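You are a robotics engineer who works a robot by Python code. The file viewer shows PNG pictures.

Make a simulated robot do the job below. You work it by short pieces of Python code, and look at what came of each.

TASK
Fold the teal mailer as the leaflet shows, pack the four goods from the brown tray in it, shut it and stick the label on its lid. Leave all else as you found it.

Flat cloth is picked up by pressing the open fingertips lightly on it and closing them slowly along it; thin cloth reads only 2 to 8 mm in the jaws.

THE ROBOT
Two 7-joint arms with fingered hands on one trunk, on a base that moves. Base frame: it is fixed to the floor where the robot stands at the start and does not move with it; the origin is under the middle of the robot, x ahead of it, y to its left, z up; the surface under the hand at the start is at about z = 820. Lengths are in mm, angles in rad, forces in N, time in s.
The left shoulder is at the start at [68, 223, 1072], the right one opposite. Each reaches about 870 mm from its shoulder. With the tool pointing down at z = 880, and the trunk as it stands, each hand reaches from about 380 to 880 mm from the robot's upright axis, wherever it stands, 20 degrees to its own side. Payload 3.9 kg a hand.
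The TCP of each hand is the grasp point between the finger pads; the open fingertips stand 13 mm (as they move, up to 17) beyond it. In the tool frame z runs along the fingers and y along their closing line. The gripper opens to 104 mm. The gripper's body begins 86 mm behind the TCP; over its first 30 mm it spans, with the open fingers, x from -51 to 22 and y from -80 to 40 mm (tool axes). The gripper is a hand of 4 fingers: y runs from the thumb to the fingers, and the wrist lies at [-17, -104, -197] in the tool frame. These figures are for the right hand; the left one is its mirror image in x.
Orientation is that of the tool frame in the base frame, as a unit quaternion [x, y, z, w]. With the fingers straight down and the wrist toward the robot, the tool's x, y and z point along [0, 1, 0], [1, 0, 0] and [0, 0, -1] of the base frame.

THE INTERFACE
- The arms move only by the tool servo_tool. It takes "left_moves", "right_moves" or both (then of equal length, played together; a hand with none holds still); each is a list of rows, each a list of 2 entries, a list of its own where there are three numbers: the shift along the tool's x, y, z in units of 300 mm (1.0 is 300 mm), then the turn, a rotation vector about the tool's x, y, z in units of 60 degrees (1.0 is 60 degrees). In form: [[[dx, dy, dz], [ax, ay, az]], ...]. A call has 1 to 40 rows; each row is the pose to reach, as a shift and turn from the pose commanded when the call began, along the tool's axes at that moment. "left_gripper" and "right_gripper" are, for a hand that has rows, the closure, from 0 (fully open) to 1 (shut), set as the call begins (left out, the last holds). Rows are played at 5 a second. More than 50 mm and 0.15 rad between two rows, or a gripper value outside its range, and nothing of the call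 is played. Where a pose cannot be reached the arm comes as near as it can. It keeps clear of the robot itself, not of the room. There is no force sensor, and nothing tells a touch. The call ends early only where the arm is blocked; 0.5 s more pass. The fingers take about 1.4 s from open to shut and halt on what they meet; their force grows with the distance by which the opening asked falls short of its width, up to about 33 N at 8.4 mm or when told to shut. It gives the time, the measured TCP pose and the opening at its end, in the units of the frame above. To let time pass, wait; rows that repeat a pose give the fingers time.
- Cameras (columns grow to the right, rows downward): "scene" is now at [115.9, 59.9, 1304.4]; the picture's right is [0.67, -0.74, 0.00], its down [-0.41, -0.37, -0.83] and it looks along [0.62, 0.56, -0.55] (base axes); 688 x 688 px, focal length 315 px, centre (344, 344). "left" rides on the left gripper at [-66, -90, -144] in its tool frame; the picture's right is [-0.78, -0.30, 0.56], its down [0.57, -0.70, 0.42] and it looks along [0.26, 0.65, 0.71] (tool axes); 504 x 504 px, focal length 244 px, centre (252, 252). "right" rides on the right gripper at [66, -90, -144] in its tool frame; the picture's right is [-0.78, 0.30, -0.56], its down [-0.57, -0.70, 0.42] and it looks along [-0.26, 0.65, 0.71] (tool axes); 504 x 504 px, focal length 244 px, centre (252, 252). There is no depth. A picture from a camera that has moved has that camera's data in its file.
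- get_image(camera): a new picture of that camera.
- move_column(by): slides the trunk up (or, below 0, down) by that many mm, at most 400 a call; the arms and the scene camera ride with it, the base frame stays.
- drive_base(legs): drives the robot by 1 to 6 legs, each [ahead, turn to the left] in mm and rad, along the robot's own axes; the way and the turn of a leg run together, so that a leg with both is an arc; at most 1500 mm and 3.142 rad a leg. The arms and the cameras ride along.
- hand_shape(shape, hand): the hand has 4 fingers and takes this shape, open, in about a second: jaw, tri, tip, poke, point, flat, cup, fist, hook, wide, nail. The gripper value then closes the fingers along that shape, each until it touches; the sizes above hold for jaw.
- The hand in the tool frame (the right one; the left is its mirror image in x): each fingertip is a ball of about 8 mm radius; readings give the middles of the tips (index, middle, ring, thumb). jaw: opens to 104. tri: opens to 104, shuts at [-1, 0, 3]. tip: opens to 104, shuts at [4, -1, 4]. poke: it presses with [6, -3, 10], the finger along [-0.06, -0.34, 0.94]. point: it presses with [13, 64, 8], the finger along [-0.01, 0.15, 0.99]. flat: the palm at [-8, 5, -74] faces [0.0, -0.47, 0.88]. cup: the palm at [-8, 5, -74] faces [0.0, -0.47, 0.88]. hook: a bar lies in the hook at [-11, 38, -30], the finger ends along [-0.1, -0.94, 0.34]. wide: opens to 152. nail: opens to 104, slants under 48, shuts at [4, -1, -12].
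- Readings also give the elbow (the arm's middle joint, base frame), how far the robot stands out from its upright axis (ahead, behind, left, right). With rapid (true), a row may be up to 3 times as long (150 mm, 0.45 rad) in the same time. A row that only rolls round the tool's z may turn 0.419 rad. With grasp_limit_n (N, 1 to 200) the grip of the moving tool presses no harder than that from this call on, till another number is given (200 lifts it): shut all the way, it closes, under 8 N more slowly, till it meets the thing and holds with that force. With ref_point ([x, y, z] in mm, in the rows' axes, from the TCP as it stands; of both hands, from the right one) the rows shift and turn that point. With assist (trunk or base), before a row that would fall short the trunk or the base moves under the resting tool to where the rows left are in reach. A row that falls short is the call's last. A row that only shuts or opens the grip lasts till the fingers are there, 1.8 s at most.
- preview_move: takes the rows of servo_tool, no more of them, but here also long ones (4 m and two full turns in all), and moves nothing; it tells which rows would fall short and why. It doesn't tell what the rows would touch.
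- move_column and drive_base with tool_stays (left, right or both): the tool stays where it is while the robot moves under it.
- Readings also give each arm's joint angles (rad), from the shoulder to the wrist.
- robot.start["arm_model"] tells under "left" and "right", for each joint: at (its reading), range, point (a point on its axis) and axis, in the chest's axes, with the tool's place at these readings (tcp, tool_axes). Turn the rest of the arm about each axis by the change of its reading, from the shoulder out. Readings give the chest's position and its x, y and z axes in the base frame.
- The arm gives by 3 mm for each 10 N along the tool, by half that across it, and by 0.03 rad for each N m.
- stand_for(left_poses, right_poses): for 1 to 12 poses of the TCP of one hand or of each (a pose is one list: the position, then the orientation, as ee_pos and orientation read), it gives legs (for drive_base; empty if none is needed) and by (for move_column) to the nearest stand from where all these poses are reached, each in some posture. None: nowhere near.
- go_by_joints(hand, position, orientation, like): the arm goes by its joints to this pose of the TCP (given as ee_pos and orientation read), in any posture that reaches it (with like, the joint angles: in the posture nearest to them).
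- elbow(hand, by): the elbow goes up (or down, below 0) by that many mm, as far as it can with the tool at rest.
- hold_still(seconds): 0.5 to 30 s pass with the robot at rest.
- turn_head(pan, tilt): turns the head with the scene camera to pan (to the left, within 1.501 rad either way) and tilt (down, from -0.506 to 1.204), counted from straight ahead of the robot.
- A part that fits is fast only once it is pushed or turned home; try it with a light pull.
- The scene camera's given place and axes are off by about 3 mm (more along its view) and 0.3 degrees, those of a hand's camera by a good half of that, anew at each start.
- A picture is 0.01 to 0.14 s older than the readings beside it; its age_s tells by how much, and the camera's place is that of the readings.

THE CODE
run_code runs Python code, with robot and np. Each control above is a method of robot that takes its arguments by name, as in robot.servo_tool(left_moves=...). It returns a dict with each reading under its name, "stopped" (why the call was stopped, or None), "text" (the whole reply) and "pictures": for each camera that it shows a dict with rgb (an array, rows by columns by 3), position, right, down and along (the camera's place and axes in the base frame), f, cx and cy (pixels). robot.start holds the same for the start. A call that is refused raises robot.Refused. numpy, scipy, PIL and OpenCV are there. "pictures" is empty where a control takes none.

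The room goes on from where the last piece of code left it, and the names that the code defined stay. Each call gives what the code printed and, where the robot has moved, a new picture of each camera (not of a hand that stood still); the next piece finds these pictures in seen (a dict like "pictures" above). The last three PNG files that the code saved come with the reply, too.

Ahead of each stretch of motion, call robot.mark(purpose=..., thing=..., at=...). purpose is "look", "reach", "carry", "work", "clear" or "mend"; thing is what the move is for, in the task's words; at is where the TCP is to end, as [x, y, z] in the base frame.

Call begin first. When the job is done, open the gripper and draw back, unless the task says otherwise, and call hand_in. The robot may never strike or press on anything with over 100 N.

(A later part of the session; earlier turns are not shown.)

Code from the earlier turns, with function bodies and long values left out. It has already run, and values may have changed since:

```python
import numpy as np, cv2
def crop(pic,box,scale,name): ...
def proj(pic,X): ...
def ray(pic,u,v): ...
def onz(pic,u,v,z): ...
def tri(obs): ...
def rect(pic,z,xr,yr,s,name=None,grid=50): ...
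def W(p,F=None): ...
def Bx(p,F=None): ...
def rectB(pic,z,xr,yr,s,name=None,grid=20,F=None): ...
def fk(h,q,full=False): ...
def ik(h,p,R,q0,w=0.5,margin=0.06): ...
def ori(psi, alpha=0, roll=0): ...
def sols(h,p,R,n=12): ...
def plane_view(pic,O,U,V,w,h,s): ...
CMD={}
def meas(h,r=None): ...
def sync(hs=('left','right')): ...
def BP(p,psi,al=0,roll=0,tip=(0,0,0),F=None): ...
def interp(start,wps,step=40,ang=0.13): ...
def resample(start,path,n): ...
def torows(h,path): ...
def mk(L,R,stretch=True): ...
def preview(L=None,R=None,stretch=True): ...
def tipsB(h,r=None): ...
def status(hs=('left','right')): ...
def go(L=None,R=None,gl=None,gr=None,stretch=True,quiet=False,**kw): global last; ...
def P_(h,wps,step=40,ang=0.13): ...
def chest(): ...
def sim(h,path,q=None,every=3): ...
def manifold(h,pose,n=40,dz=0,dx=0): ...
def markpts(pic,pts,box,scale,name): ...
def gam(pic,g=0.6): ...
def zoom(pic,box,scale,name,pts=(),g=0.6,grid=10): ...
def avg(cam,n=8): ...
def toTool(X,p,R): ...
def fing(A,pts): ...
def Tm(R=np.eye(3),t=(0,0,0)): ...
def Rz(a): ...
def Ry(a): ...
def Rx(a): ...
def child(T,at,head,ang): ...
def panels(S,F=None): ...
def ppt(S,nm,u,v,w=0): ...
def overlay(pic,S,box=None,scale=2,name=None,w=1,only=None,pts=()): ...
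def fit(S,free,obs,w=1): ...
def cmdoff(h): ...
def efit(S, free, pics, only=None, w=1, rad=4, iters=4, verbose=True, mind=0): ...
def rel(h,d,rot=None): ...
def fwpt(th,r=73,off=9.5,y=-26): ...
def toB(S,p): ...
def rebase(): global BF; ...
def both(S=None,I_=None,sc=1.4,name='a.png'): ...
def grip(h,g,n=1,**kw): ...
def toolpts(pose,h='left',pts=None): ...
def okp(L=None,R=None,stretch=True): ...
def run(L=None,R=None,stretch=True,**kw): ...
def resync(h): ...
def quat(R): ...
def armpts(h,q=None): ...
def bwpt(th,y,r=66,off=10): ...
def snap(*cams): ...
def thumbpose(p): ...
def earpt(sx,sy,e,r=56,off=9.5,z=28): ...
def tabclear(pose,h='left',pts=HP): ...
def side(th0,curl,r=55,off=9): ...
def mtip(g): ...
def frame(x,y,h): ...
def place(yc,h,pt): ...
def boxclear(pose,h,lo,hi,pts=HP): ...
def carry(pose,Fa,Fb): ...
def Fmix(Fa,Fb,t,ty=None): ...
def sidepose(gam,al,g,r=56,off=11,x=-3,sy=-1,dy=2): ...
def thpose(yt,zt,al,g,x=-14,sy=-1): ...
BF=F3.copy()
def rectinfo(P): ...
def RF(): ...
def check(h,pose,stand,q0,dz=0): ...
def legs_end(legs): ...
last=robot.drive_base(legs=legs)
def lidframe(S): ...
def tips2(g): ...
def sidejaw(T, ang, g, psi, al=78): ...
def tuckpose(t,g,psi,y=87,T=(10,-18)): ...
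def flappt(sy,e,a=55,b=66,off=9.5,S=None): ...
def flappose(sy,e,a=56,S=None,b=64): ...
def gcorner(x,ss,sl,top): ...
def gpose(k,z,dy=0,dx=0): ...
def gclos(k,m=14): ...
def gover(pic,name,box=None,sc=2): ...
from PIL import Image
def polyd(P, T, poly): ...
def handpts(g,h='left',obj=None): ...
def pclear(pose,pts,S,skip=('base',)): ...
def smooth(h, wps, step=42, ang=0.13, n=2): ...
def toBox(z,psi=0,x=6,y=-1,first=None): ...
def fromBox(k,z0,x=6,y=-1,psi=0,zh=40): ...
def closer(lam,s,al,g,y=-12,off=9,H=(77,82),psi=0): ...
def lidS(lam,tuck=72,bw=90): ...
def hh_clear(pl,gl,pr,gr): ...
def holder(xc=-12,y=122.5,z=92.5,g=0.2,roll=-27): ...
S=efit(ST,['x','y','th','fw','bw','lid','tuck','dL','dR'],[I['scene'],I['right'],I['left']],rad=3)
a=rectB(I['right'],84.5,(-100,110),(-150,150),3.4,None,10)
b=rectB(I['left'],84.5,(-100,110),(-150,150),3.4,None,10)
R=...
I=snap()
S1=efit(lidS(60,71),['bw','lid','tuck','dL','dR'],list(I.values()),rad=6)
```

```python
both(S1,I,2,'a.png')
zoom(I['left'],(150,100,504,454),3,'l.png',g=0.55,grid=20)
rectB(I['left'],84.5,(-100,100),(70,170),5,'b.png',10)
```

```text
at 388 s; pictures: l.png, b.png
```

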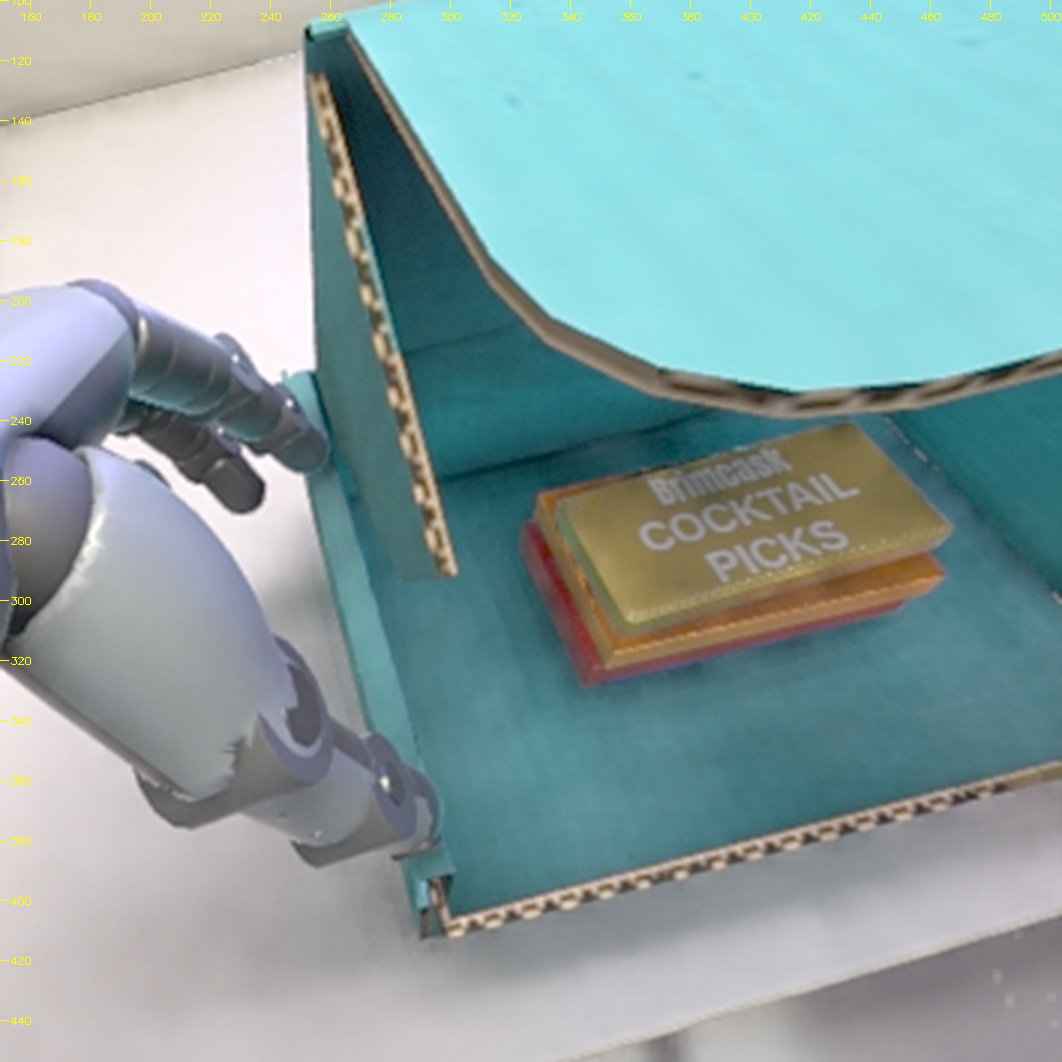

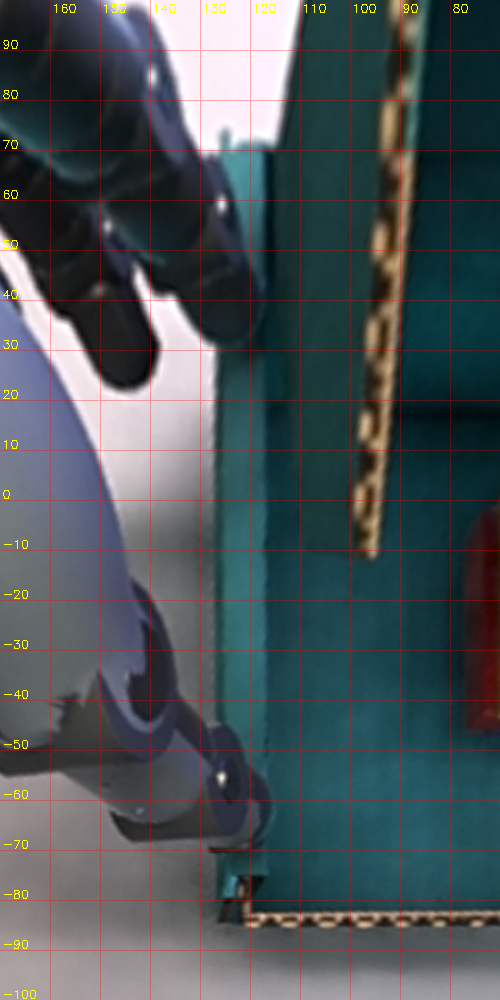

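```python
HH=(77.7,82)
def cl(lam,s,al,g): return closer(lam,s,al,g,y=-8,H=HH)
def tuck_from(pose,g,lam,H=HH,t0=72):
    # tuck angle pushed by the thumb ball, and tip position
    th=Bx(pose[0]+pose[1]@[0,-(9+51.5*(1-g)),2.8])[[0,2]];l=np.radians(lam)
    c=np.array(H)+149*np.array([-np.cos(l),np.sin(l)]);d=th-c;r=np.linalg.norm(d)
    ang=np.degrees(np.arctan2(d[1],d[0]))%360+np.degrees(np.arcsin(9.5/r))
    tk=max(t0,ang-(180-lam));a=np.radians(180-lam+tk)
    return dict(free=round(ang-(180-lam),1),t=round(np.sqrt(r*r-90),1),tip=(c+75*np.array([np.cos(a),np.sin(a)])).round(1).tolist(),thumb=th.round(1).tolist())
for a in ((52,114,0,0),(45,111,0,0),(39,120,2,.45),(37,120,10,.45),(35,116,17,.45),(33,112,23,.45),(29,111,28,.45),(25,111,31,.45),(23,111,32,.45),(20,112,20,.45)):
    print(a,Bx(cl(*a)[0]).round(),tuck_from(cl(*a),a[3],a[0]))
```

```text
(52, 114, 0, 0) [-45.  -8. 181.] {'free': np.float64(70.6), 't': np.float64(93.7), 'tip': [-84.5, 173.8], 'thumb': [-105.9, 178.6]}
(45, 111, 0, 0) [-54.  -8. 171.] {'free': np.float64(63.6), 't': np.float64(88.9), 'tip': [-94.5, 153.3], 'thumb': [-114.9, 168.1]}
(39, 120, 2, 0.45) [-47.  -8. 167.] {'free': np.float64(66.0), 't': np.float64(46.5), 'tip': [-101.0, 134.9], 'thumb': [-83.8, 163.1]}
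(37, 120, 10, 0.45) [-49.  -8. 159.] {'free': np.float64(74.3), 't': np.float64(48.6), 'tip': [-100.9, 126.2], 'thumb': [-85.7, 149.8]}
(35, 116, 17, 0.45) [-48.  -8. 149.] {'free': np.float64(85.4), 't': np.float64(49.4), 'tip': [-92.2, 109.7], 'thumb': [-83.2, 135.4]}
(33, 112, 23, 0.45) [-47.  -8. 140.] {'free': np.float64(94.6), 't': np.float64(51.0), 'tip': [-82.9, 97.1], 'thumb': [-79.8, 122.8]}
(29, 111, 28, 0.45) [-49.  -8. 130.] {'free': np.float64(96.9), 't': np.float64(51.6), 'tip': [-80.9, 84.8], 'thumb': [-80.9, 110.0]}
(25, 111, 31, 0.45) [-53.  -8. 122.] {'free': np.float64(95.8), 't': np.float64(50.9), 'tip': [-82.0, 74.2], 'thumb': [-83.1, 100.0]}
(23, 111, 32, 0.45) [-54.  -8. 118.] {'free': np.float64(94.7), 't': np.float64(50.3), 'tip': [-83.1, 69.0], 'thumb': [-84.3, 95.5]}
(20, 112, 20, 0.45) [-60.  -8. 120.] {'free': np.float64(74.3), 't': np.float64(41.7), 'tip': [-106.0, 72.0], 'thumb': [-94.3, 104.6]}
at 388 s; pictures: none, as the robot has not moved
```

```python
for a in ((35,116,18,.45),(34,113,24,.45),(33,112,27,.45)): print(a,tuck_from(cl(*a),a[3],a[0]))
R=[cl(56,116,0,0),cl(50,113,0,0),cl(45,111,0,0)]
run([holder(xc=-13,y=124.5,z=87.3)[0]]*3,R,quiet=True)
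R=[cl(43,114,0,.15),cl(41,117,1,.3),cl(39,120,2,.45),cl(38,120,6,.45),cl(37,120,10,.45),cl(36,118,14,.45),cl(35,116,18,.45),cl(34,114,23,.45),cl(33,112,27,.45)]
run(None,R,gr=0.45)
status(('left',))
I=snap();S1=efit(lidS(33,100),['bw','lid','tuck','fw'],list(I.values()),rad=5)
both(S1,I,2,'a.png')
```

```text
(35, 116, 18, 0.45) {'free': np.float64(86.6), 't': np.float64(50.0), 'tip': [-90.9, 108.7], 'thumb': [-82.8, 134.2]}
(34, 113, 24, 0.45) {'free': np.float64(95.8), 't': np.float64(52.4), 'tip': [-81.3, 99.2], 'thumb': [-79.0, 123.7]}
(33, 112, 27, 0.45) {'free': np.float64(99.0), 't': np.float64(53.6), 'tip': [-77.8, 94.6], 'thumb': [-77.7, 118.1]}
right tcpB [-46.9  -6.5 139.9] errB [-1.1  1.5  2.4] rot [ 0.001 -0.001  0.001] w 91.3 q [0.911, 0.74, -1.489, 2.295, -0.176, -1.717, 1.726] elbowB [-210. -372.  257.]
   tipsB [[1.5, 5.1, 158.8], [3.3, -18.2, 160.0], [-1.5, -40.9, 162.8], [-85.6, -7.0, 115.3]] tool [[11.6, 51.7, 5.2], [-11.7, 53.9, 4.9], [-34.4, 50.8, 0.2], [-0.5, -45.7, 4.3]]
left tcpB [-14.3 131.6  92.1] errB [-1.8  0.3  4.5] rot [-0.001  0.    -0.004] w 82.8 q [0.15, 0.955, -0.518, 2.292, 0.569, -1.073, 1.239] elbowB [-394.  436.  204.]
   tipsB [[34.4, 125.9, 91.2], [33.4, 144.5, 81.3], [30.0, 166.1, 73.7], [-63.1, 124.1, 92.5]] tool [[-10.4, 47.8, 3.9], [10.7, 49.3, 4.2], [33.6, 48.6, 1.1], [-1.0, -49.3, 2.5]]
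{'bw': 91.4, 'lid': 56.7, 'tuck': 94.1, 'fw': 85.8} n 361 med 1.39
at 391 s; pictures: scene, right
```

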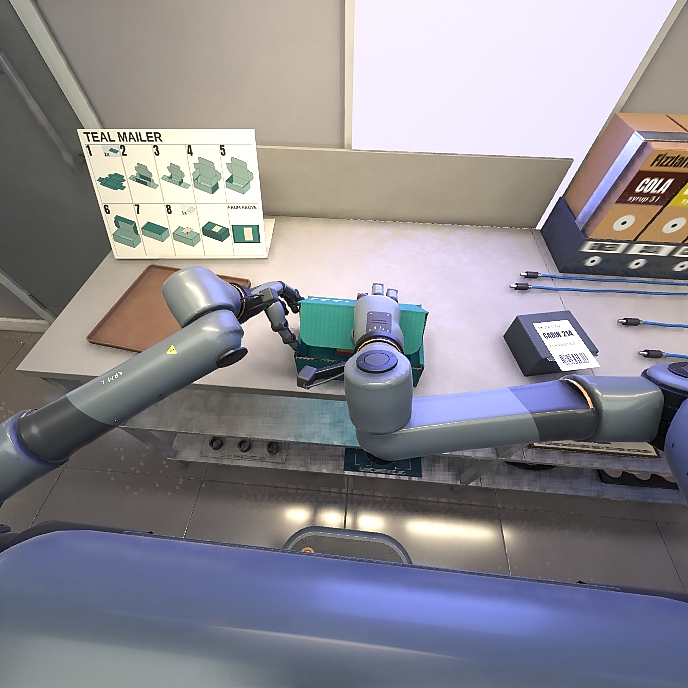

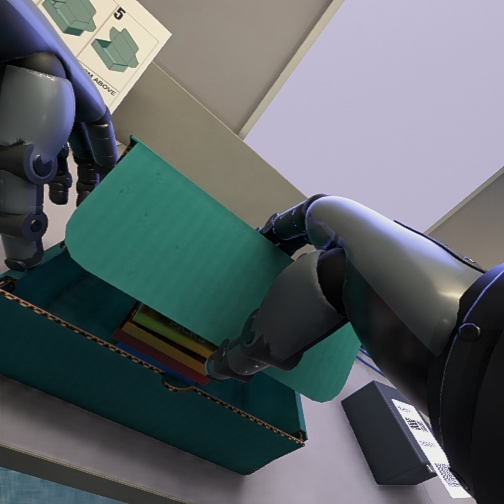

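```python
I=snap()
S1=efit(S1,['bw','lid','tuck','fw'],list(I.values()),only=('tuck','lid','fw'),rad=4)
tp=toolpts(meas('right'),'right') if 0 else None
both(S1,I,2,'a.png');import shutil;shutil.copy('a.png','a2.png')
zoom(I['left'],(150,130,504,484),3,'l.png',g=0.55,grid=20)
print(lidframe(S1),Bx(ppt(S1,'tuck',75,0)))
print(last['text'])
```

```text
{'bw': 91.3, 'lid': 57.0, 'tuck': 94.2, 'fw': 85.9} n 105 med 0.76
(array([-50.7639187 ,   4.55088119, 160.42690599]), array([-0.52646758, -0.00459441, -0.85018279]), array([-0.85015042, -0.00741915,  0.52648763])) [-85.48436227   4.24788046  93.94834562]
clock: 391.3
left_ee_pos: [610.3, 587.5, 912.1]
left_orientation: [0.685, 0.69, -0.181, 0.15]
left_grip_width: 82.8
left_shape: jaw
left_fingertips: [[-10.4, 47.8, 3.9], [10.7, 49.3, 4.2], [33.6, 48.6, 1.1], [-1.0, -49.3, 2.5]]
left_joint angles: [0.15, 0.955, -0.518, 2.292, 0.569, -1.073, 1.239]
left_elbow: [267.3, 932.8, 1024.3]
right_ee_pos: [562.2, 454.0, 959.9]
right_orientation: [0.725, 0.647, 0.156, 0.174]
right_grip_width: 91.3
right_shape: jaw
right_fingertips: [[11.6, 51.7, 5.2], [-11.7, 53.9, 4.9], [-34.4, 50.8, 0.2], [-0.5, -45.7, 4.3]]
right_joint angles: [0.911, 0.74, -1.489, 2.295, -0.176, -1.717, 1.726]
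right_elbow: [358.6, 109.1, 1076.7]
right joints allow a turn about the tool's z of: [0.873, -2.094]
trunk travel left (down, up): [-651.0, 289.0]
robot x, y, heading: [90.5, 498.1, -0.097]
stands out: [583.0, 235.0, 526.0, 428.0]
chest position: [90.6, 500.6, 1197.9]
chest axes: [[0.9952, -0.0976, 0.0008], [0.0976, 0.9952, -0.0003], [-0.0008, 0.0003, 1.0]]
head pan, tilt: [0.098, 0.949]
at 391 s; pictures: l.png
```

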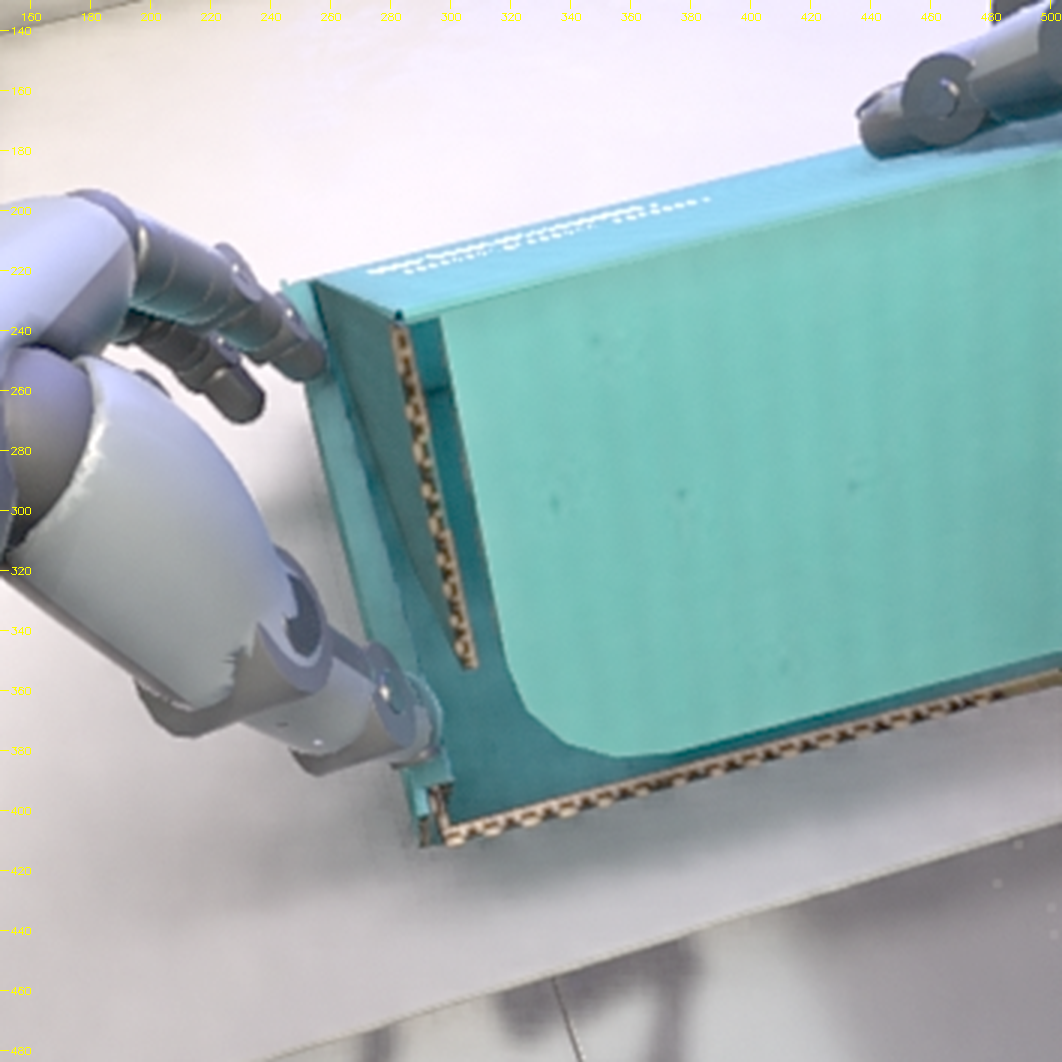

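```python
def xzray(pic,u,v):
    d=(pic['along']+pic['right']*(u-pic['cx'])/pic['f']+pic['down']*(v-pic['cy'])/pic['f'])@BF[:3,:3];return Bx(pic['position']),d
a=rectB(I['left'],84,(-110,-40),(-20,130),7,None,5);b=rectB(I['right'],84,(-110,40),(-110,130),4.375,None,10)
Image.fromarray(np.vstack([a,b[:,:a.shape[1]]])).save('b.png')
print(Bx(I['left']['position']),Bx(I['right']['position']))
```

```text
[-96.83773864 128.95796232 253.9       ] [-190.81260327   56.59274403  228.8       ]
at 391 s; pictures: b.png
```

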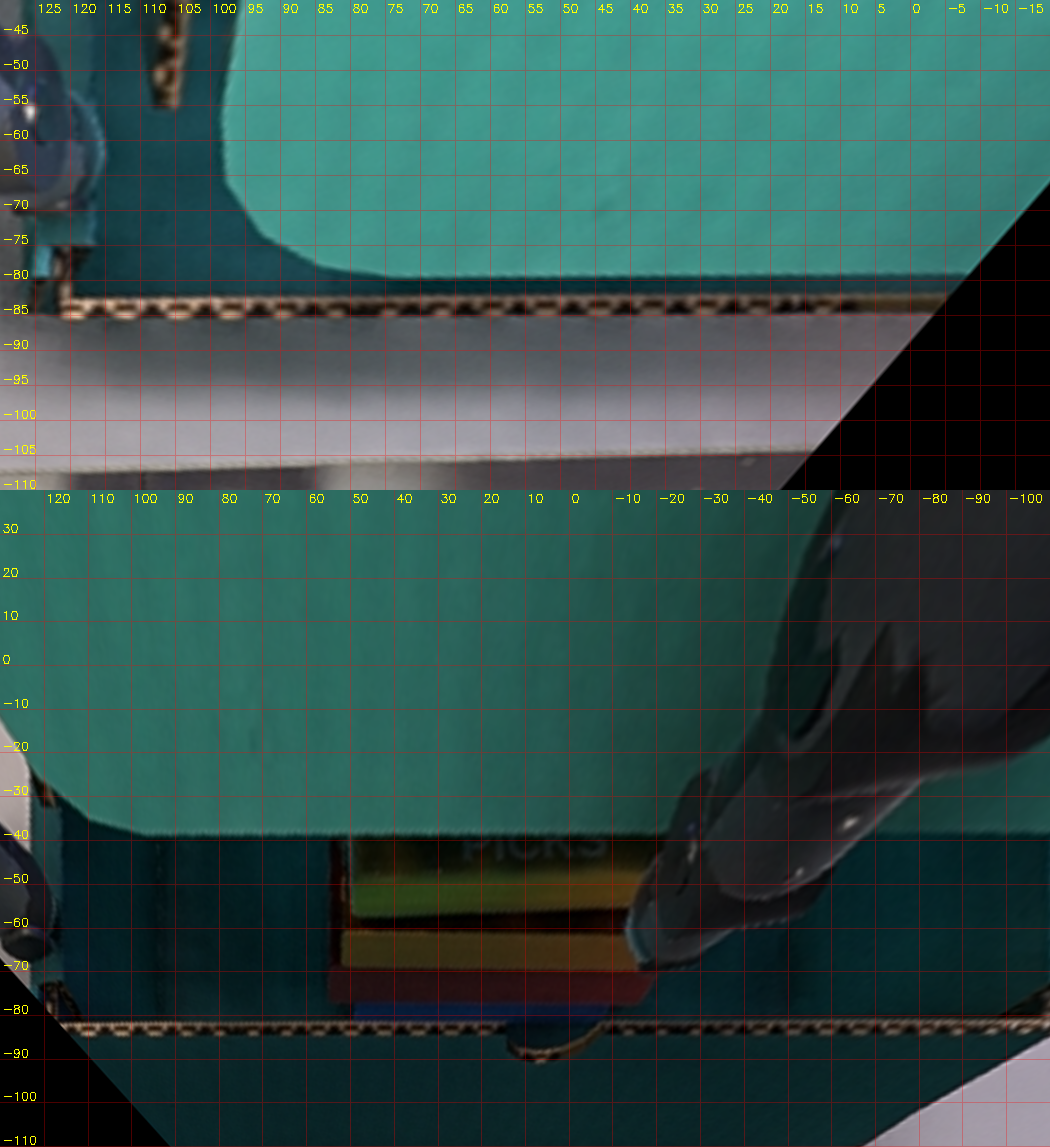

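```python
from scipy.optimize import brentq
TH=np.array([0,-60.2,1.9]);FG=np.array([0,60,3.8])
def tpose(lam,tk,t,off=9.5,foff=9,y=5,H=HH):
    l=np.radians(lam);e=np.array([-np.cos(l),np.sin(l)]);n=np.array([np.sin(l),np.cos(l)]);c=np.array(H)+149*e
    a=np.radians(180-lam+tk);d=np.array([np.cos(a),np.sin(a)]);th=c+t*d+off*np.array([d[1],-d[0]])
    def fg(al):
        P=BP((th[0],y,th[1]),0,al,tip=TH);return Bx(P[0]+P[1]@FG)[[0,2]]
    al=brentq(lambda al:(fg(al)-H)@n-foff,-25,40)
    return BP((th[0],y,th[1]),0,al,tip=TH),dict(al=round(al,1),s=round((fg(al)-H)@e),th=th.round().tolist(),tip=(c+75*d).round().tolist())
ex=lambda:{k:v for k,v in handpts(0,'right').items() if k not in('itip','mtip','rtip','ttip')}
for a in ((38,73,50,20),(37,73,50),(36,82,50),(35,92,50),(34,100,50),(31,101,50),(28,101,50),(25,101,50),(23,100,50)):
    P,d=tpose(*a);print(a,d,pclear(P,ex(),lidS(a[0],a[1])),hh_clear(CMD['left'],0.2,P,0))
R=P_('right',[cl(41,111,14,0),cl(40,110,0,0),tpose(38,73,50,20)[0],tpose(37,73,50)[0],tpose(35,92,50)[0],tpose(34,100,50)[0],tpose(23,100,50)[0]])
sim('right',R,every=1)
```

```text
(38, 73, 50, 20) {'al': -12.0, 's': 74, 'th': [-92.0, 161.0], 'tip': [-101.0, 131.0]} (22, 'lid', 'rDIP') (32, 'cam', 'cam')
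(37, 73, 50) {'al': -9.4, 's': 65, 'th': [-87.0, 150.0], 'tip': [-102.0, 128.0]} (19, 'tuck', 'tIP') (24, 'cam', 'cam')
(36, 82, 50) {'al': -6.7, 's': 60, 'th': [-84.0, 140.0], 'tip': [-95.0, 116.0]} (16, 'tuck', 'tIP') (17, 'cam', 'cam')
(35, 92, 50) {'al': -4.5, 's': 52, 'th': [-80.0, 131.0], 'tip': [-85.0, 105.0]} (12, 'tuck', 'tIP') (12, 'cam', 'cam')
(34, 100, 50) {'al': -3.2, 's': 45, 'th': [-75.0, 124.0], 'tip': [-76.0, 97.0]} (8, 'tuck', 'tIP') (9, 'cam', 'cam')
(31, 101, 50) {'al': -0.2, 's': 45, 'th': [-76.0, 115.0], 'tip': [-76.0, 88.0]} (7, 'tuck', 'tIP') (7, 'cam', 'cam')
(28, 101, 50) {'al': 2.8, 's': 45, 'th': [-78.0, 107.0], 'tip': [-76.0, 80.0]} (7, 'tuck', 'tIP') (8, 'cam', 'cam')
(25, 101, 50) {'al': 5.8, 's': 45, 'th': [-79.0, 99.0], 'tip': [-75.0, 72.0]} (7, 'tuck', 'tIP') (12, 'cam', 'cam')
(23, 100, 50) {'al': 7.8, 's': 45, 'th': [-80.0, 94.0], 'tip': [-76.0, 67.0]} (8, 'tuck', 'tIP') (16, 'cam', 'cam')
0 e 0.0 [ 0.91  0.74 -1.41  2.33 -0.02 -1.74  1.68] elb [-209. -370.  257.] wr [-219.  -25.  292.]
1 e 0.0 [ 0.91  0.73 -1.32  2.36  0.15 -1.77  1.63] elb [-207. -368.  259.] wr [-208.  -25.  316.]
2 e 0.0 [ 0.91  0.72 -1.21  2.35  0.34 -1.79  1.58] elb [-204. -365.  260.] wr [-188.  -25.  340.]
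3 e 0.0 [ 0.92  0.7  -1.11  2.33  0.51 -1.82  1.54] elb [-200. -359.  262.] wr [-165.  -25.  360.]
4 e 0.0 [ 0.94  0.65 -1.05  2.22  0.64 -1.8   1.49] elb [-194. -348.  262.] wr [-130.  -18.  364.]
5 e 0.0 [ 0.96  0.61 -1.01  2.11  0.75 -1.79  1.43] elb [-188. -335.  263.] wr [-94. -12. 365.]
6 e 0.0 [ 0.95  0.62 -1.04  2.11  0.69 -1.75  1.44] elb [-190. -338.  260.] wr [-99. -12. 353.]
7 e 0.0 [ 0.93  0.63 -1.11  2.11  0.56 -1.7   1.46] elb [-195. -343.  256.] wr [-108.  -12.  332.]
8 e 0.0 [ 0.93  0.64 -1.13  2.1   0.53 -1.67  1.47] elb [-196. -344.  255.] wr [-108.  -12.  324.]
9 e 0.0 [ 0.9   0.65 -1.2   2.13  0.38 -1.64  1.52] elb [-202. -349.  249.] wr [-130.  -12.  305.]
10 e 0.0 [ 0.88  0.66 -1.27  2.15  0.23 -1.62  1.57] elb [-208. -353.  243.] wr [-151.  -12.  284.]
at 391 s; pictures: none, as the robot has not moved
```

```python
tp=lambda *a,**k: tpose(*a,y=-15,**k)[0]
R=P_('right',[cl(41,111,25,0),cl(41,111,14,0),cl(40,110,0,0),tp(38,73,50,20),tp(37,73,50),tp(36,82,50),tp(35,92,50),tp(34.5,100,50)],step=14,ang=0.11)
print(len(R),min(hh_clear(CMD['left'],0.2,P,0) for P in R))
robot.mark(purpose='mend',thing='teal mailer: thumb onto the tuck of the lid',at=R[-1][0].round().tolist())
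run(None,R,gr=0.0)
status(('left',))
I=snap()
a=rectB(I['left'],84,(-110,-40),(-20,130),7,None,5);b=rectB(I['right'],84,(-110,40),(-110,130),4.375,None,10)
Image.fromarray(np.vstack([a,b[:,:a.shape[1]]])).save('b.png')
print(Bx(I['left']['position']),Bx(I['right']['position']))
```

```text
13 (29, 'cam', 'cam')
right tcpB [-14.7 -14.6 125.8] errB [-0.4  0.4  3. ] rot [ 0.005 -0.002 -0.001] w 91.8 q [0.895, 0.695, -1.091, 2.143, 0.546, -1.663, 1.442] elbowB [-202. -358.  255.]
   tipsB [[34.3, -4.4, 117.9], [45.0, -25.7, 118.6], [45.6, -49.5, 122.0], [-75.8, -14.6, 129.9]] tool [[10.2, 49.4, 4.9], [-11.1, 60.0, 3.4], [-34.8, 60.4, -0.2], [0.0, -61.3, -0.3]]
left tcpB [-15.3 130.8  93.3] errB [-2.8 -0.4  5.7] rot [-0.001  0.001 -0.001] w 82.6 q [0.147, 0.953, -0.518, 2.292, 0.564, -1.072, 1.241] elbowB [-393.  436.  205.]
   tipsB [[34.8, 124.6, 92.9], [32.4, 143.9, 82.5], [28.9, 165.5, 74.9], [-65.2, 124.9, 92.6]] tool [[-11.4, 49.1, 3.8], [10.7, 49.3, 4.2], [33.6, 48.6, 1.1], [1.1, -50.1, 2.8]]
[-97.35417505 128.19422583 253.8       ] [-96.14684366  49.11785546 277.5       ]
at 395 s; pictures: scene, right, b.png
```

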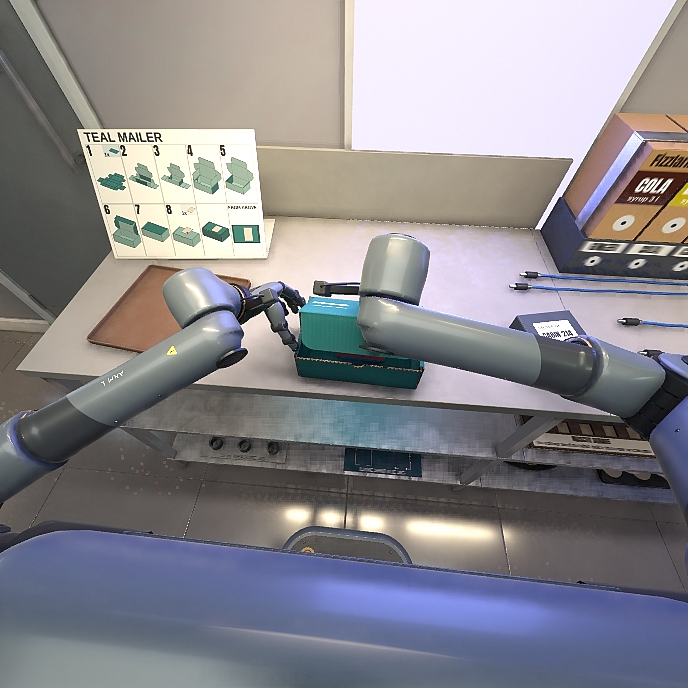

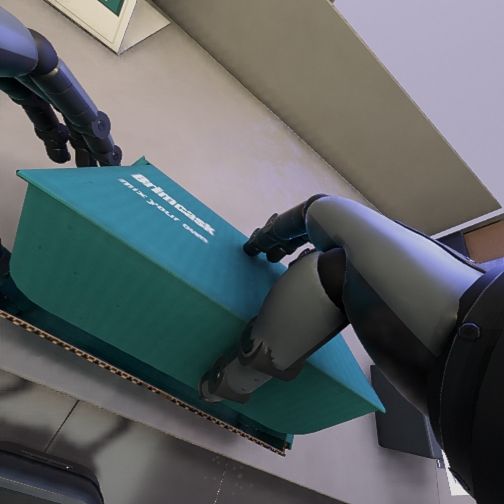

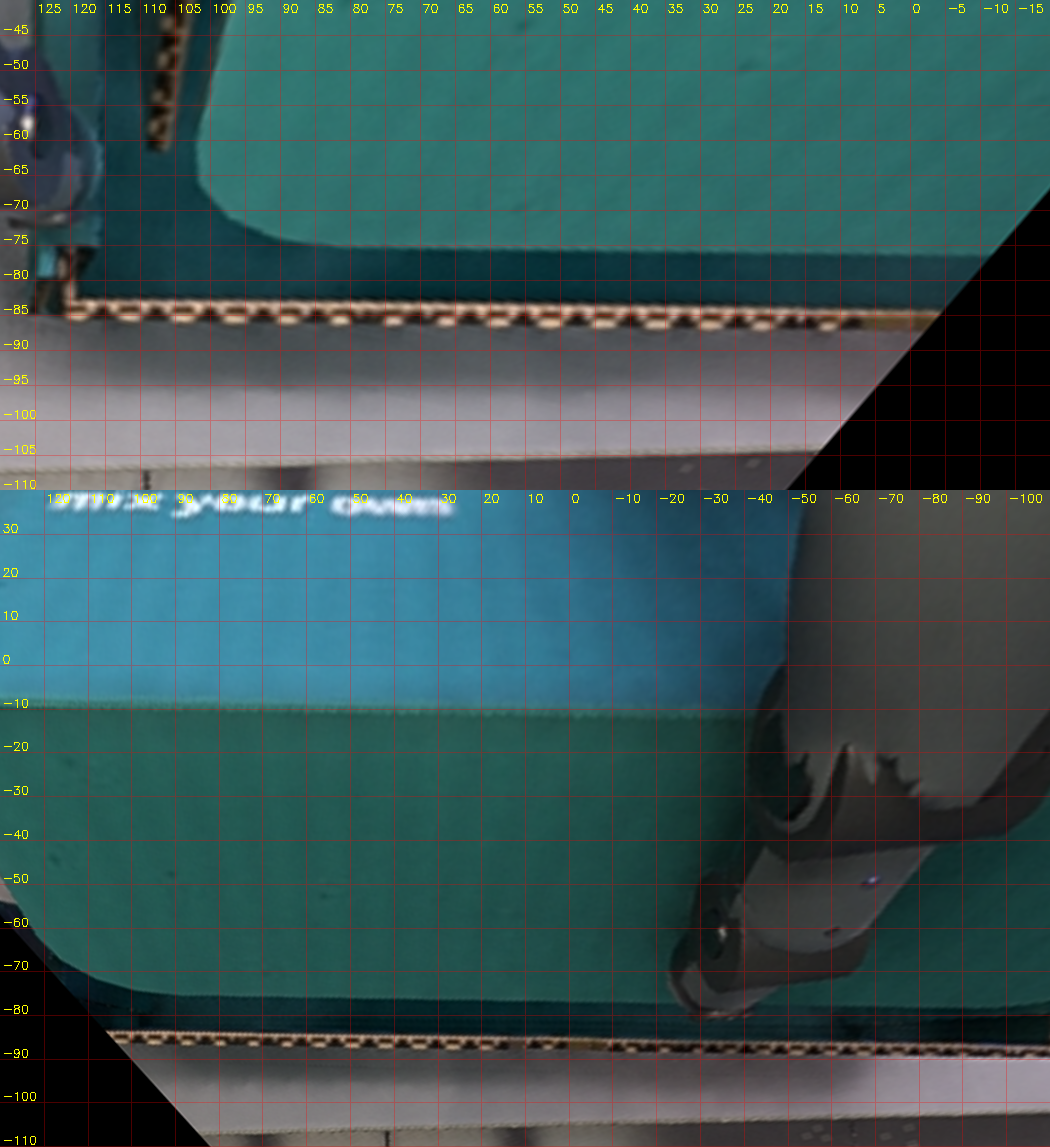

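```python
R=[tp(l,100,50) for l in (32,29.5,27,24.5,22.5)]
robot.mark(purpose='work',thing='teal mailer: tuck the lid in',at=R[-1][0].round().tolist())
run(None,R)
status(('left',))
I=snap()
zoom(I['left'],(150,130,504,484),3,'l.png',g=0.55,grid=20)
```

```text
right tcpB [-21.7 -14.9 106.9] errB [-0.9  0.1  4.1] rot [ 0.004 -0.001  0.002] w 90.7 q [0.833, 0.724, -1.246, 2.199, 0.208, -1.602, 1.545] elbowB [-219. -373.  242.]
   tipsB [[27.9, -4.6, 109.3], [38.2, -25.9, 112.2], [38.1, -49.6, 115.7], [-79.1, -14.4, 97.8]] tool [[10.2, 49.4, 4.9], [-11.1, 60.0, 3.4], [-34.8, 60.4, -0.2], [0.6, -58.1, 0.7]]
left tcpB [-15.2 131.3  93. ] errB [-2.7  0.   5.4] rot [ 0.    -0.001 -0.002] w 82.5 q [0.145, 0.955, -0.518, 2.292, 0.564, -1.072, 1.239] elbowB [-393.  436.  205.]
   tipsB [[35.0, 125.0, 92.7], [32.5, 144.3, 82.3], [29.1, 165.9, 74.7], [-66.2, 124.2, 93.4]] tool [[-11.4, 49.1, 3.8], [10.7, 49.3, 4.2], [33.6, 48.6, 1.1], [-0.3, -51.5, 2.2]]
at 397 s; pictures: scene, right, l.png
```

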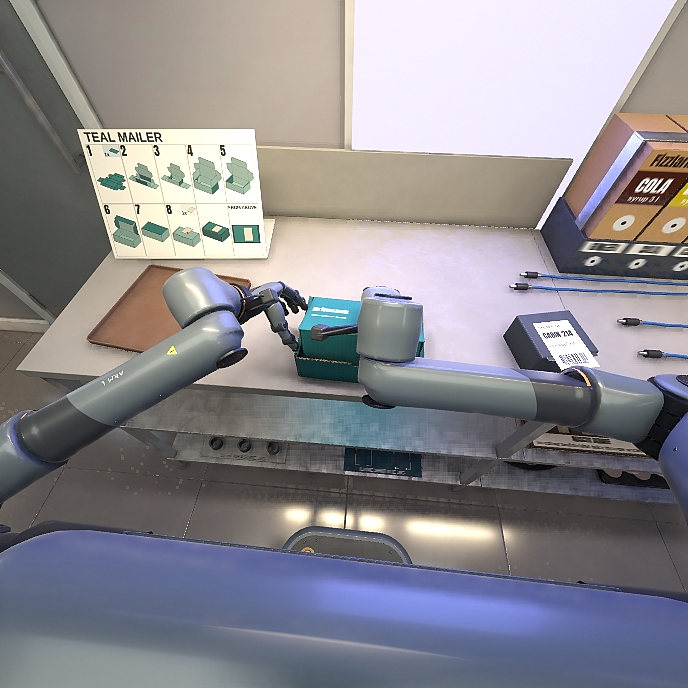

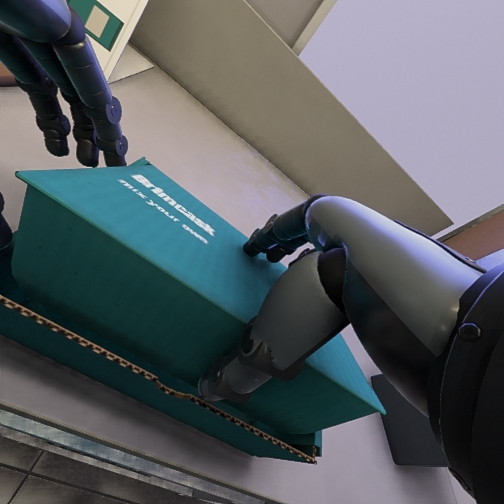

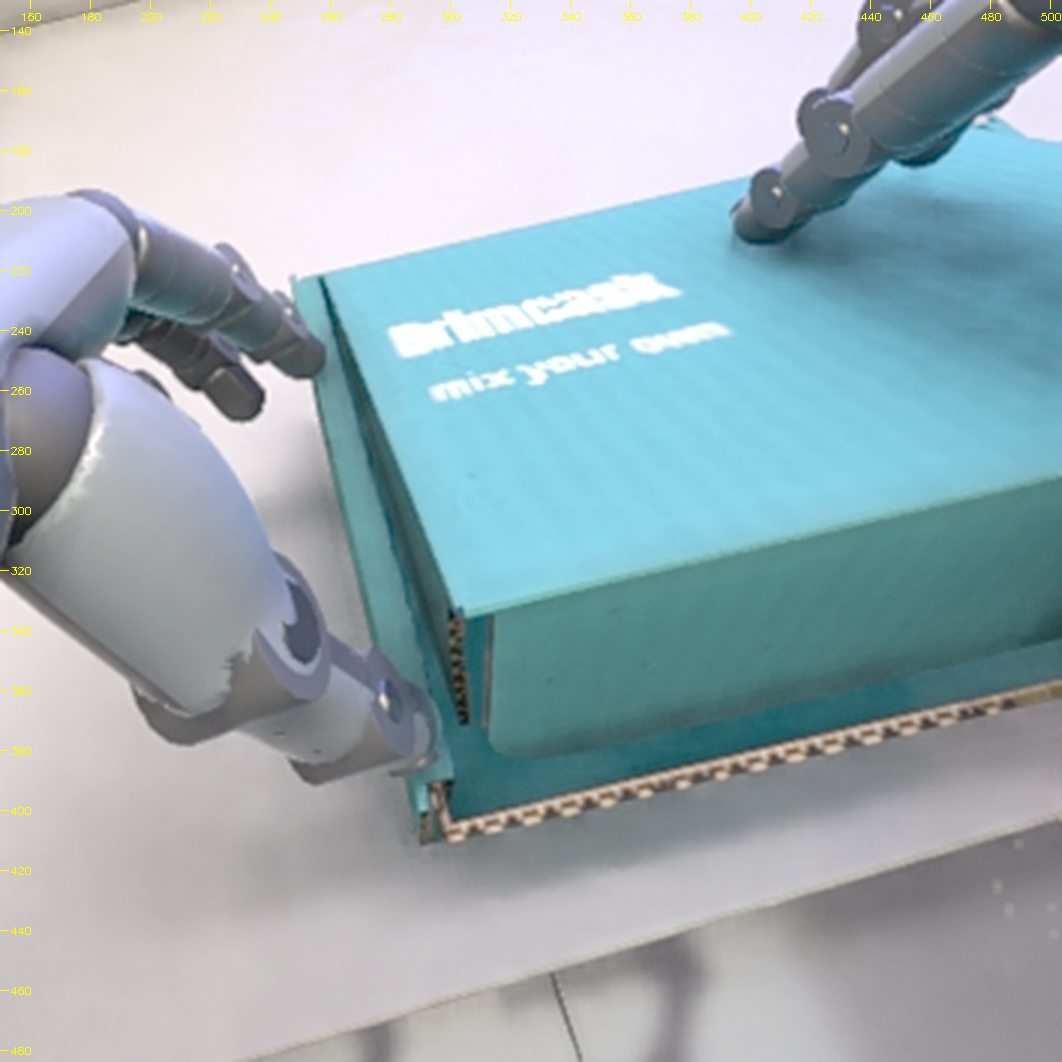

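```python
fp=lambda x,z,al=6,y=-10: BP((x,y,z),0,al,tip=(0,60,3.8))
R=[fp(31,110,7,-15),fp(19,112,6,-14),fp(5,112,5,-12),fp(-10,110,5),fp(-24,106,5),fp(-36,101,5),fp(-44,97,5)]
robot.mark(purpose='work',thing='teal mailer: press the lid shut',at=fp(-46,88,5)[0].round().tolist())
run(None,R,quiet=True)
L=[holder(xc=-14,y=125,z=95)[0],holder(xc=-14,y=130,z=102)[0],holder(xc=-14,y=138,z=110)[0]]
R=[fp(-45,95,5),fp(-46,92,5),fp(-46,88,5)]
run(L,R)
I=snap()
zoom(I['left'],(150,130,504,484),3,'l.png',g=0.55,grid=20)
```

```text
left tcpB [-15.5 144.2 111.6] errB [-2.  -0.5  1.3] rot [ 0.003 -0.005 -0.003] w 86.9 q [0.131, 1.0, -0.452, 2.332, 0.628, -1.087, 1.227] elbowB [-398.  447.  217.]
   tipsB [[34.6, 137.9, 111.5], [32.2, 157.3, 101.1], [28.8, 178.8, 93.5], [-65.3, 136.9, 110.2]] tool [[-11.4, 49.1, 3.8], [10.7, 49.3, 4.2], [33.6, 48.6, 1.1], [0.0, -50.2, 3.8]]
right tcpB [-105.7  -10.1   88.5] errB [ 0.4 -0.1  1.9] rot [-0.001  0.002 -0.002] w 100.3 q [0.764, 0.695, -1.363, 2.356, 0.131, -1.766, 1.642] elbowB [-230. -368.  222.]
   tipsB [[-56.6, 0.7, 87.9], [-45.6, -21.3, 90.2], [-45.6, -45.0, 93.9], [-165.3, -9.9, 82.4]] tool [[10.9, 48.8, 4.8], [-11.1, 60.0, 3.4], [-34.8, 60.4, -0.2], [0.0, -59.9, 1.0]]
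at 400 s; pictures: scene, right, left, l.png
```

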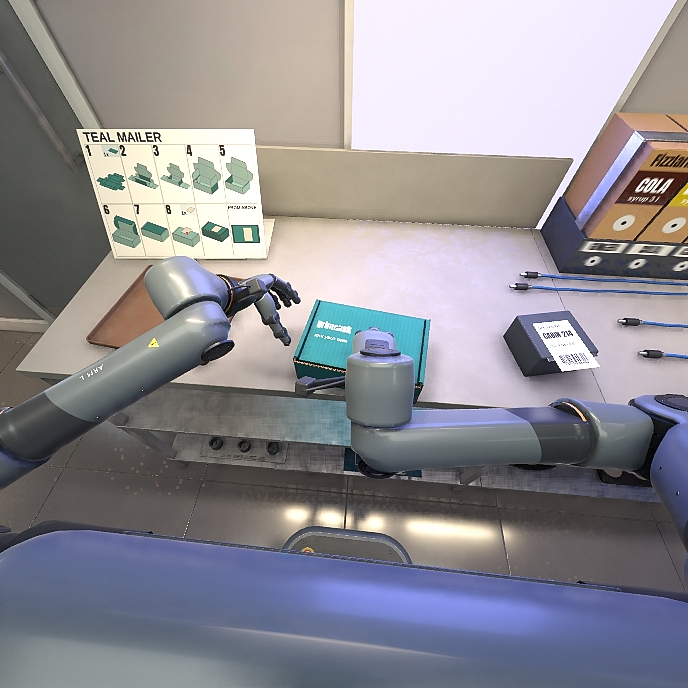

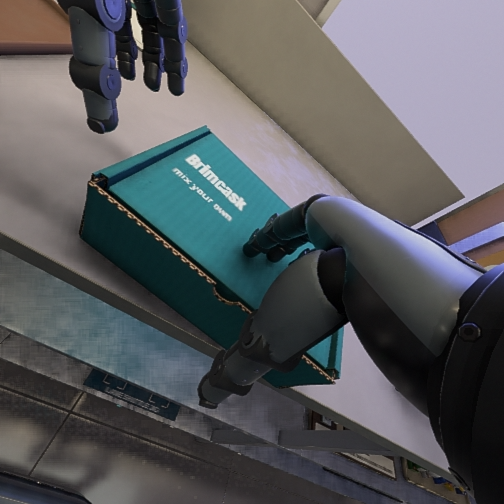

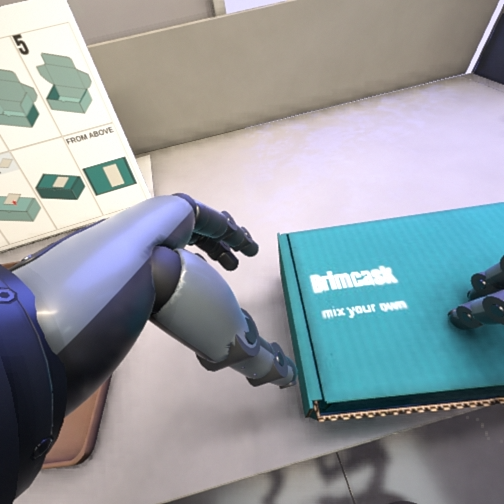

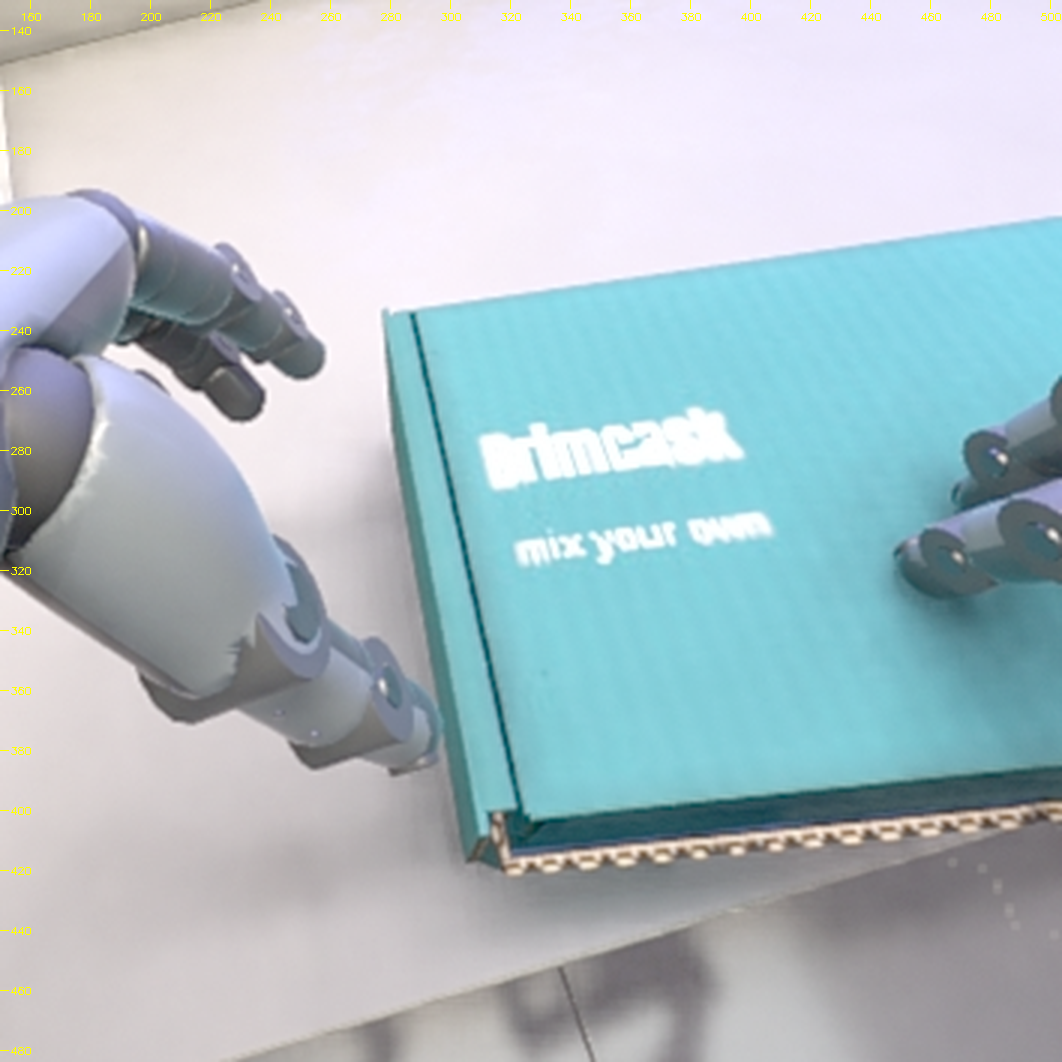

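```python
S2=lidS(-1,90);S2.update(x=-14,y=-3,th=-8,fw=84)
for r in (10,5,3): S2=efit(S2,['x','y','th','fw'],list(I.values()),only=('base','fw','sL','sR','s1L','s1R','bw'),rad=r)
a=np.hstack([overlay(I['left'],S2,None,1.4),overlay(I['right'],S2,None,1.4)]);Image.fromarray(a).save('a3.png')
a=rectB(I['scene'],83,(-150,110),(-170,170),3,None,20);b=rectB(I['right'],83,(-150,110),(-170,170),3,None,20)
Image.fromarray(np.vstack([a,b])).save('b.png')
rectB(I['right'],0,(-150,-50),(-250,250),2,'c.png',20)
```

```text
{'x': -22.7, 'y': -3.6, 'th': -6.6, 'fw': 87.4} n 402 med 1.65
{'x': -22.3, 'y': -3.7, 'th': -6.5, 'fw': 86.6} n 316 med 1.24
{'x': -23.1, 'y': -4.3, 'th': -7.0, 'fw': 86.9} n 269 med 0.84
at 400 s; pictures: a3.png, b.png, c.png
```

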